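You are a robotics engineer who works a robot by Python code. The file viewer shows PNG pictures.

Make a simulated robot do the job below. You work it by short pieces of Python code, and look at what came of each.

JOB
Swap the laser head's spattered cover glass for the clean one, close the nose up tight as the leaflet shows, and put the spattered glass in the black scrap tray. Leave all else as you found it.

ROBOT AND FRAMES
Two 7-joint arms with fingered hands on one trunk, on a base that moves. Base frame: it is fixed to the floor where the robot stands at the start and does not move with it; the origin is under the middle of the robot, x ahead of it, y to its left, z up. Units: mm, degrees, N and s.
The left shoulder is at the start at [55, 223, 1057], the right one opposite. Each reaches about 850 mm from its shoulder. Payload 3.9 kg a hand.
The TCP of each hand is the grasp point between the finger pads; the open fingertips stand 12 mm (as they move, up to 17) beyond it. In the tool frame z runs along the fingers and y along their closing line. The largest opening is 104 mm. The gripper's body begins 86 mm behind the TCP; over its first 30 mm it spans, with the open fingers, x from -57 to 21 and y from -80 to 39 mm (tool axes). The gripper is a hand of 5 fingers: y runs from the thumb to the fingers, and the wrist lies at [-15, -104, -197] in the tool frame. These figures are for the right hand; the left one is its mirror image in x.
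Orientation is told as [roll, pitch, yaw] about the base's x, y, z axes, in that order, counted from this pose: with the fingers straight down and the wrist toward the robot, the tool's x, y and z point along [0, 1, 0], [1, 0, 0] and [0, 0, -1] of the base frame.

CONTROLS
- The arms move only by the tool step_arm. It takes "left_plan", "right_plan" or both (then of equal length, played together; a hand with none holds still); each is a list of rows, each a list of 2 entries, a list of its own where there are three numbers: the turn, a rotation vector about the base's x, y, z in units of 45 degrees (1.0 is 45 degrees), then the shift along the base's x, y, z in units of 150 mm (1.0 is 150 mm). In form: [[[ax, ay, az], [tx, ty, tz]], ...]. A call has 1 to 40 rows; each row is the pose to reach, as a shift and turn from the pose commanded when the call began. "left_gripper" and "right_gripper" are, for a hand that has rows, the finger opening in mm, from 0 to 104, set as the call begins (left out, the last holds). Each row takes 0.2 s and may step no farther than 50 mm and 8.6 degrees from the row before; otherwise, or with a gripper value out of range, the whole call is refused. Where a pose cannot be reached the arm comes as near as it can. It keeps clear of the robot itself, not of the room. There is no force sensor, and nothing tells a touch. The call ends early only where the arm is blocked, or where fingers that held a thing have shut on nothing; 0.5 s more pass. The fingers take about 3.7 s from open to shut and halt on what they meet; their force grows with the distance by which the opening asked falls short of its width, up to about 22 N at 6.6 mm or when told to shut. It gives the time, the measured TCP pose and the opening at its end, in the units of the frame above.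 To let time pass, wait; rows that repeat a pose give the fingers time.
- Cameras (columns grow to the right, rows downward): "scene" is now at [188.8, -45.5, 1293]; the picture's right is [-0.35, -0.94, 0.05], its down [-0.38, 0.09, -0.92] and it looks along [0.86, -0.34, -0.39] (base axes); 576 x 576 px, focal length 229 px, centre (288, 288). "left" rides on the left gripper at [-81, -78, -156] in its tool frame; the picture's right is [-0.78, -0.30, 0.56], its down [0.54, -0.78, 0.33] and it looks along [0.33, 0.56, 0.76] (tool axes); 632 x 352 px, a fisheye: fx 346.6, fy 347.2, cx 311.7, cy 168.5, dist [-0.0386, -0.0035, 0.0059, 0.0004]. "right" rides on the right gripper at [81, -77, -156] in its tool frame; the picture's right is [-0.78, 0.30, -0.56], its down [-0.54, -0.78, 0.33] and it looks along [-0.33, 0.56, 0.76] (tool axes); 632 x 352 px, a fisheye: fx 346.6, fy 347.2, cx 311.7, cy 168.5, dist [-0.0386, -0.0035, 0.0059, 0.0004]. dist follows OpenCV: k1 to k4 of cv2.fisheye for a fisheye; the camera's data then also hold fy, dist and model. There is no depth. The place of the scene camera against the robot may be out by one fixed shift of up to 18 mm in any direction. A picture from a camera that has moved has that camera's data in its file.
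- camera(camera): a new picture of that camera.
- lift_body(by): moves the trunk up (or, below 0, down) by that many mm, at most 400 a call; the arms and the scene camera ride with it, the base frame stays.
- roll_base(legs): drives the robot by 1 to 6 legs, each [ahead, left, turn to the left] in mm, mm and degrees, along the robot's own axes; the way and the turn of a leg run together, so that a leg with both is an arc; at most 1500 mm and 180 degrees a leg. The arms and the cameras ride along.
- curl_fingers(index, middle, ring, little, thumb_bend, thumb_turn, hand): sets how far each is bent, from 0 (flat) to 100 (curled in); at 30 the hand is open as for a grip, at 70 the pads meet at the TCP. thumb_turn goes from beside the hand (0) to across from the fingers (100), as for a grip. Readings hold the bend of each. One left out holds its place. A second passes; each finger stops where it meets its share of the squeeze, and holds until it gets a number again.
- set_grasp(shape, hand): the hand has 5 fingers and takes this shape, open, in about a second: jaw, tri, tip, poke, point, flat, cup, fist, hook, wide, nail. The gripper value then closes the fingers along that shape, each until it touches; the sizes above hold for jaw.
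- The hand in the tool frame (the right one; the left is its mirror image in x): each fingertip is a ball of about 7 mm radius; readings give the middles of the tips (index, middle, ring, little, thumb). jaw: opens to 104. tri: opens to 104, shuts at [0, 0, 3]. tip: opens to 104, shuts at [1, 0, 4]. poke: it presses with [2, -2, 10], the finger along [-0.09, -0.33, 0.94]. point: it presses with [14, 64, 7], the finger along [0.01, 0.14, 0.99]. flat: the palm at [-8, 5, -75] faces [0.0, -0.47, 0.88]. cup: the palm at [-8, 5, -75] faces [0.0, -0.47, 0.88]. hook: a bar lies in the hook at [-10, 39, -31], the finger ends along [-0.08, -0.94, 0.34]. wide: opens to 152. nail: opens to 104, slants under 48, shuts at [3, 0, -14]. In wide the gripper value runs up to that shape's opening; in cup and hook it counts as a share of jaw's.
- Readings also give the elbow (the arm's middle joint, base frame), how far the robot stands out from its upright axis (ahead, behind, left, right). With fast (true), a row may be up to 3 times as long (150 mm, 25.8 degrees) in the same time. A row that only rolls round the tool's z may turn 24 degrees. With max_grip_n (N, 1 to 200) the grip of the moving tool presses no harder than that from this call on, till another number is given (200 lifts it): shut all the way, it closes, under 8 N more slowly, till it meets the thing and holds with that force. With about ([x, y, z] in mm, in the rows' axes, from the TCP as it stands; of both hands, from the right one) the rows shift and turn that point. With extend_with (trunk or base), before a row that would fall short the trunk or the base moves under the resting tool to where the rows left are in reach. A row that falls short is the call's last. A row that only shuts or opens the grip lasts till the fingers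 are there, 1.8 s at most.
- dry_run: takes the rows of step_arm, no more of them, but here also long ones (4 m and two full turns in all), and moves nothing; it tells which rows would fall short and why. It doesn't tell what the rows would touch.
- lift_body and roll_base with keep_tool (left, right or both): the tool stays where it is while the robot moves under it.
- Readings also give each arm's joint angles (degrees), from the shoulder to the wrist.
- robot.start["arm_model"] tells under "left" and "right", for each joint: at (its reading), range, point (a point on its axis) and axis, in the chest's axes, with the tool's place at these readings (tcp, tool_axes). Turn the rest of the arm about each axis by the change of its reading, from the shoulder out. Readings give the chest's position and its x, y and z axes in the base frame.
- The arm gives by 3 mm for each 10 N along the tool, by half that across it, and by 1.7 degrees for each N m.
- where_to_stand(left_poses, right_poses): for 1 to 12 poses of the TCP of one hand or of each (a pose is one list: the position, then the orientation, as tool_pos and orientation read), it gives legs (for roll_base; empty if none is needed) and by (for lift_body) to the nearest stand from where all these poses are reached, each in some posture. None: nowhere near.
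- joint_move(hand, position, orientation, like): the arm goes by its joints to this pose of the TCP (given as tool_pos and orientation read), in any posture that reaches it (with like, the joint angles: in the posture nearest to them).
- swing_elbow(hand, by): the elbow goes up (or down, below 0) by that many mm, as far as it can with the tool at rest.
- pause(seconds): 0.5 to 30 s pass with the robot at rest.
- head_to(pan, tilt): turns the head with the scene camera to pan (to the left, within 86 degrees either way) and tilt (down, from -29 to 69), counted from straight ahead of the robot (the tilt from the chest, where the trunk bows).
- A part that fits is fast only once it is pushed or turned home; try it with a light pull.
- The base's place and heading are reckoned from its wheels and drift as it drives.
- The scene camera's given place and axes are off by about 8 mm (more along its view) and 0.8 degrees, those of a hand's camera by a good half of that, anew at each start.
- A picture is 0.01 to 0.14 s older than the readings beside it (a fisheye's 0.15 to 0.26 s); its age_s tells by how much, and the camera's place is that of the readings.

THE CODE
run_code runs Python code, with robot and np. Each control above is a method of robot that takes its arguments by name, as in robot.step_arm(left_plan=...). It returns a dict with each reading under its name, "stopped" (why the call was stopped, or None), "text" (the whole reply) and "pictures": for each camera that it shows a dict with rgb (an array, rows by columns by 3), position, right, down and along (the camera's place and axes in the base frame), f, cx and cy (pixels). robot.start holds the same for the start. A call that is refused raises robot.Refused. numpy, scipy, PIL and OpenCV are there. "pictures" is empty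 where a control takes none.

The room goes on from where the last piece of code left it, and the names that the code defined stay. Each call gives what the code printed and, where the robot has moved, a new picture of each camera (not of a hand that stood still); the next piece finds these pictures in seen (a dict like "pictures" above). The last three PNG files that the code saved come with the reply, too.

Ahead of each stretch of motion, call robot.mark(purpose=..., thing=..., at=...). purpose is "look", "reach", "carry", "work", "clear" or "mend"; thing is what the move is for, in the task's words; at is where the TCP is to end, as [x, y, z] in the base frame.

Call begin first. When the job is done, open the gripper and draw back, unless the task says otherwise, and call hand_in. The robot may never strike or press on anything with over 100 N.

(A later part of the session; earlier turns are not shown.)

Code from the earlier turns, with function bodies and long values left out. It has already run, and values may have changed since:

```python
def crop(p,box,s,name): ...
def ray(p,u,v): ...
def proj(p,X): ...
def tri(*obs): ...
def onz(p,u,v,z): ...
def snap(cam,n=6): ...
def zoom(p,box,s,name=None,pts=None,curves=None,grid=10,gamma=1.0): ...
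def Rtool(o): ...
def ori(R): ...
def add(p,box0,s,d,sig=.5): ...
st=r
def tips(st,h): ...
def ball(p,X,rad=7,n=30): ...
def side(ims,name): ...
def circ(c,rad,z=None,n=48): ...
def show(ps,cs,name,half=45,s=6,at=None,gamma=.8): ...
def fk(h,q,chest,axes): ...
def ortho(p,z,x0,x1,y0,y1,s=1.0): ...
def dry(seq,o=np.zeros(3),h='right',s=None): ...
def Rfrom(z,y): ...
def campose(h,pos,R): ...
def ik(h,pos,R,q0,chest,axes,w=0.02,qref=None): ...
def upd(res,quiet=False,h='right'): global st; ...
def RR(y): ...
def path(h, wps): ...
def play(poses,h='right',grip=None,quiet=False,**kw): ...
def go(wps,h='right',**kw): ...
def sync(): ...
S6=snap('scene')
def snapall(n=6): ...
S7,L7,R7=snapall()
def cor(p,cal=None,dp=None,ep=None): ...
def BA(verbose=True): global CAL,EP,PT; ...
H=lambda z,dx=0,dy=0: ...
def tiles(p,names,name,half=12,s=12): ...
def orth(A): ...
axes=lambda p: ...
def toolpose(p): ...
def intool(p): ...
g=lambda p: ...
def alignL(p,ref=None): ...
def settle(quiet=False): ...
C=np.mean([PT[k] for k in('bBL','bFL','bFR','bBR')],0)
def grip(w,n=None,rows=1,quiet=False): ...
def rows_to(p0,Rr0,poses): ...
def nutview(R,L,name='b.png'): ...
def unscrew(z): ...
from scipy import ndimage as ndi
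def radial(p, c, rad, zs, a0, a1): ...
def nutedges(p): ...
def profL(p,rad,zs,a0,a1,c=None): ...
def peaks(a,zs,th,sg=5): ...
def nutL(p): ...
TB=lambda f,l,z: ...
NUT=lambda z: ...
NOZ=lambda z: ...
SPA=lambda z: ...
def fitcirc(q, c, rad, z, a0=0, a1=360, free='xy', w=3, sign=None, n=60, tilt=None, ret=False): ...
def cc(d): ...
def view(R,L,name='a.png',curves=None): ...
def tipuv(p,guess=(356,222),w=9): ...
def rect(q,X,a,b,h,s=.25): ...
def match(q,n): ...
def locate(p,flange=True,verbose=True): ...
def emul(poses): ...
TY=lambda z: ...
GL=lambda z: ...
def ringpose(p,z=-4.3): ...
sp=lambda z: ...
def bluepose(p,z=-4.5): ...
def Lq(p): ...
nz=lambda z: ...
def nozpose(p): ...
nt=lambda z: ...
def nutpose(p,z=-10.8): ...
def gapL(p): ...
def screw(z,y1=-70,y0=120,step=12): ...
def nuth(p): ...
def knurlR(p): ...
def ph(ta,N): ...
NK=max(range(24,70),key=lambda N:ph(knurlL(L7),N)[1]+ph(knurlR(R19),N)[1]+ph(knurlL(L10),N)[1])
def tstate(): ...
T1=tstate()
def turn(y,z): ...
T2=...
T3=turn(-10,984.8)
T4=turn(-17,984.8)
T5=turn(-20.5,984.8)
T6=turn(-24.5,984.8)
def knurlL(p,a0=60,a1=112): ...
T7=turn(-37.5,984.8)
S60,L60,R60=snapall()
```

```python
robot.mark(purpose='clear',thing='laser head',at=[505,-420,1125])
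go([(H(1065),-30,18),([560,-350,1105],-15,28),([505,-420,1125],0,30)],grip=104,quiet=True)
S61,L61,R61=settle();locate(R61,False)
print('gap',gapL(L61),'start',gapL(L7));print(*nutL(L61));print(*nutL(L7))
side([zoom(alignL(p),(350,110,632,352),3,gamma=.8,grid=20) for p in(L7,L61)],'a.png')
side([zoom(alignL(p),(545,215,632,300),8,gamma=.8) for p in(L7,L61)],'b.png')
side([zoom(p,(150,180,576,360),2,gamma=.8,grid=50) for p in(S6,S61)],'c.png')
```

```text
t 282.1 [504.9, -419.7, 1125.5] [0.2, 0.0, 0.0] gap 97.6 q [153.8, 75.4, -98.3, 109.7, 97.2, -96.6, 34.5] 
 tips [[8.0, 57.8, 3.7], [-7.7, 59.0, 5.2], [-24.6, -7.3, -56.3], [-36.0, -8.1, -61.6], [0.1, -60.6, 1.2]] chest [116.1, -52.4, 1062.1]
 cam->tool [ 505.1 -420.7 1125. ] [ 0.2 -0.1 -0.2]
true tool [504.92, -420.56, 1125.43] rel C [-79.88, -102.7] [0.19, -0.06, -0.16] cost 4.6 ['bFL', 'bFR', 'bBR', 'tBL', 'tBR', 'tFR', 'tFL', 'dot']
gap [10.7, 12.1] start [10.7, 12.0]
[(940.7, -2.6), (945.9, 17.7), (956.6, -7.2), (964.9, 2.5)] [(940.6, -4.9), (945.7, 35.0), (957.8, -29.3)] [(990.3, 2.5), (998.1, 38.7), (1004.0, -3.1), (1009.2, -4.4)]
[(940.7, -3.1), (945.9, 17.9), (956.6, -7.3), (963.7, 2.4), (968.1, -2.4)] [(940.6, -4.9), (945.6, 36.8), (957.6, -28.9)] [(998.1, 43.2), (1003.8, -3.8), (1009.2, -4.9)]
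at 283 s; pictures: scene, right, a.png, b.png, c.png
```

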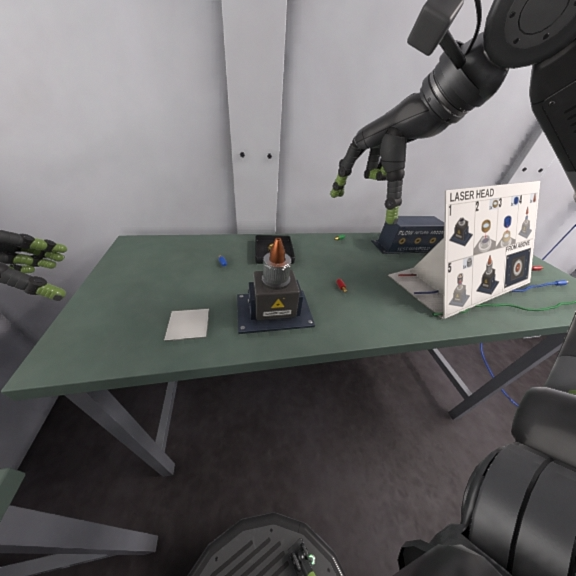

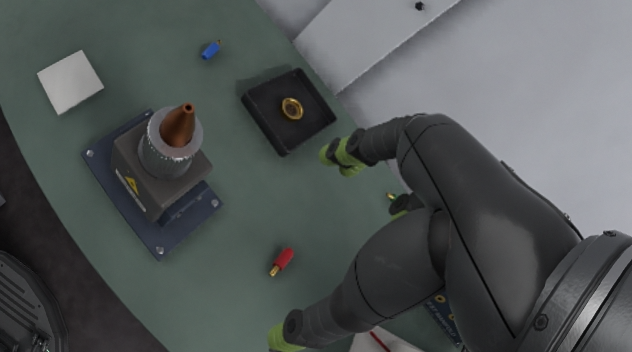

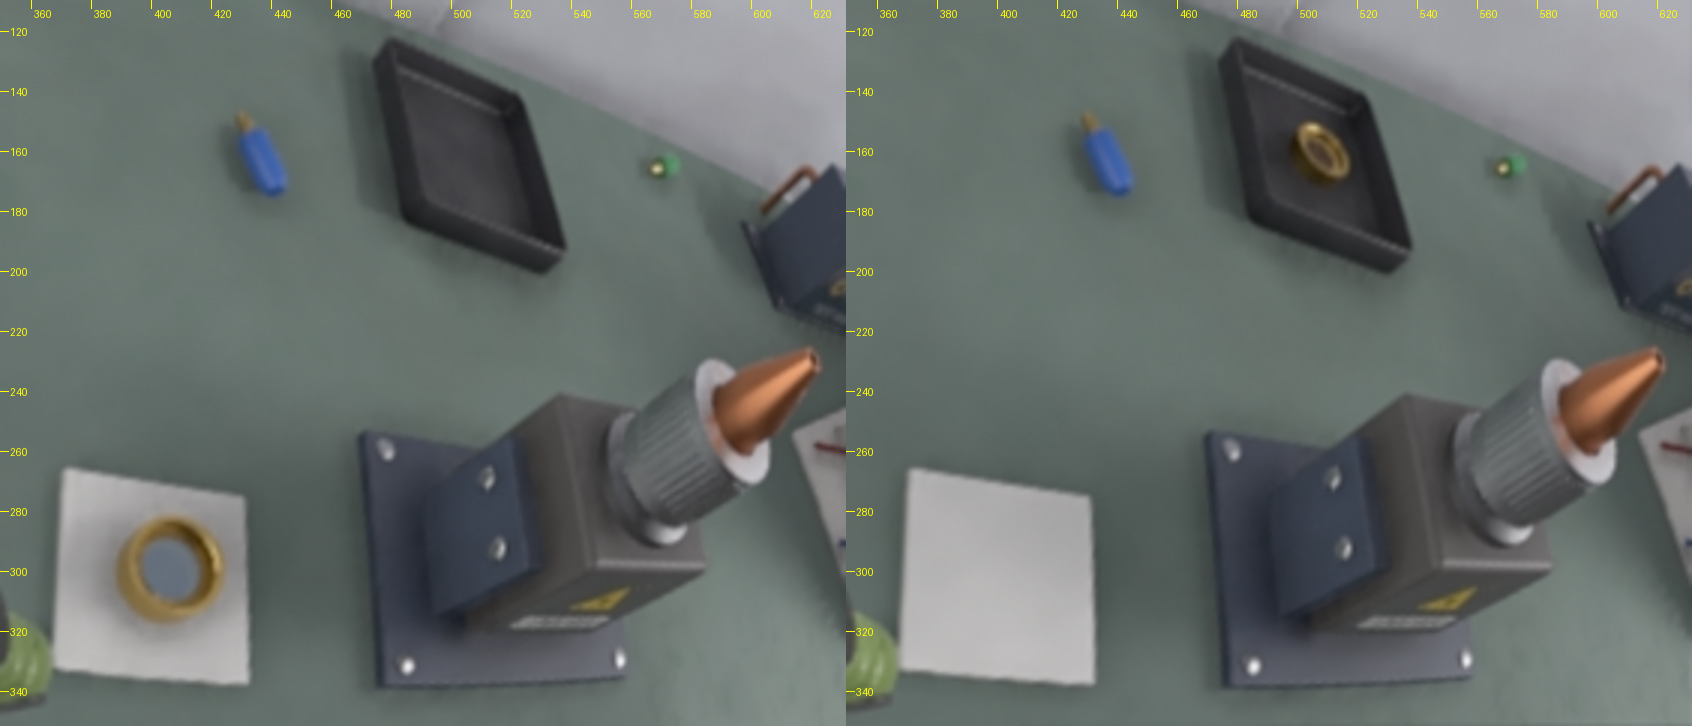

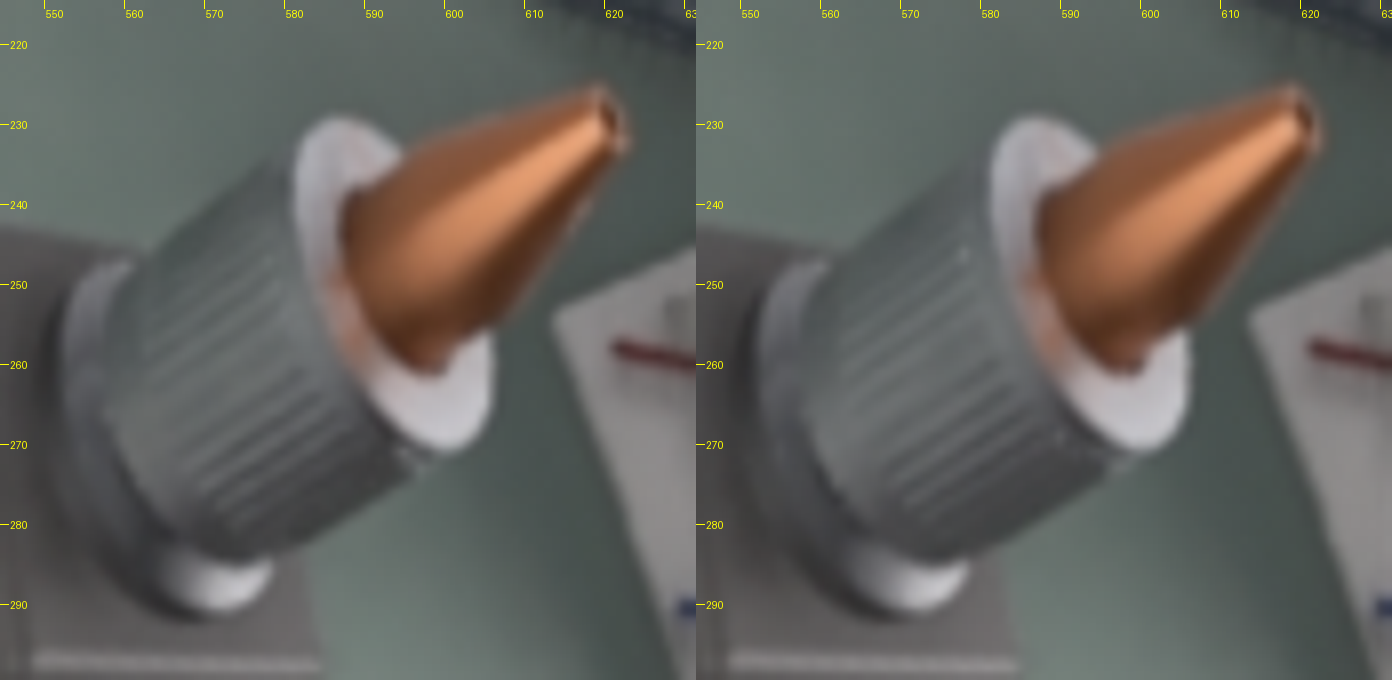

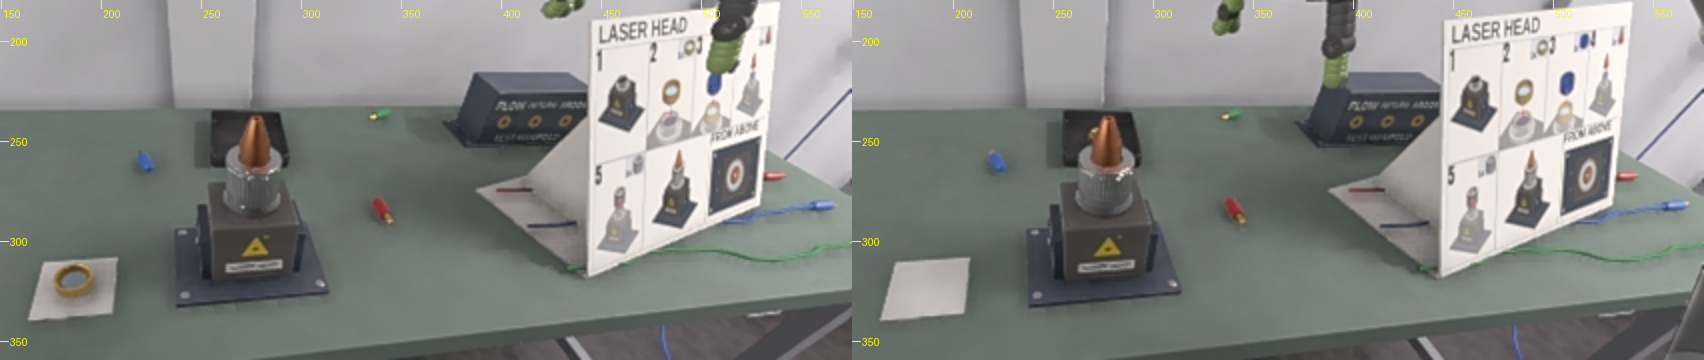

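Request:
hand_in()

```text
Handed in.
```

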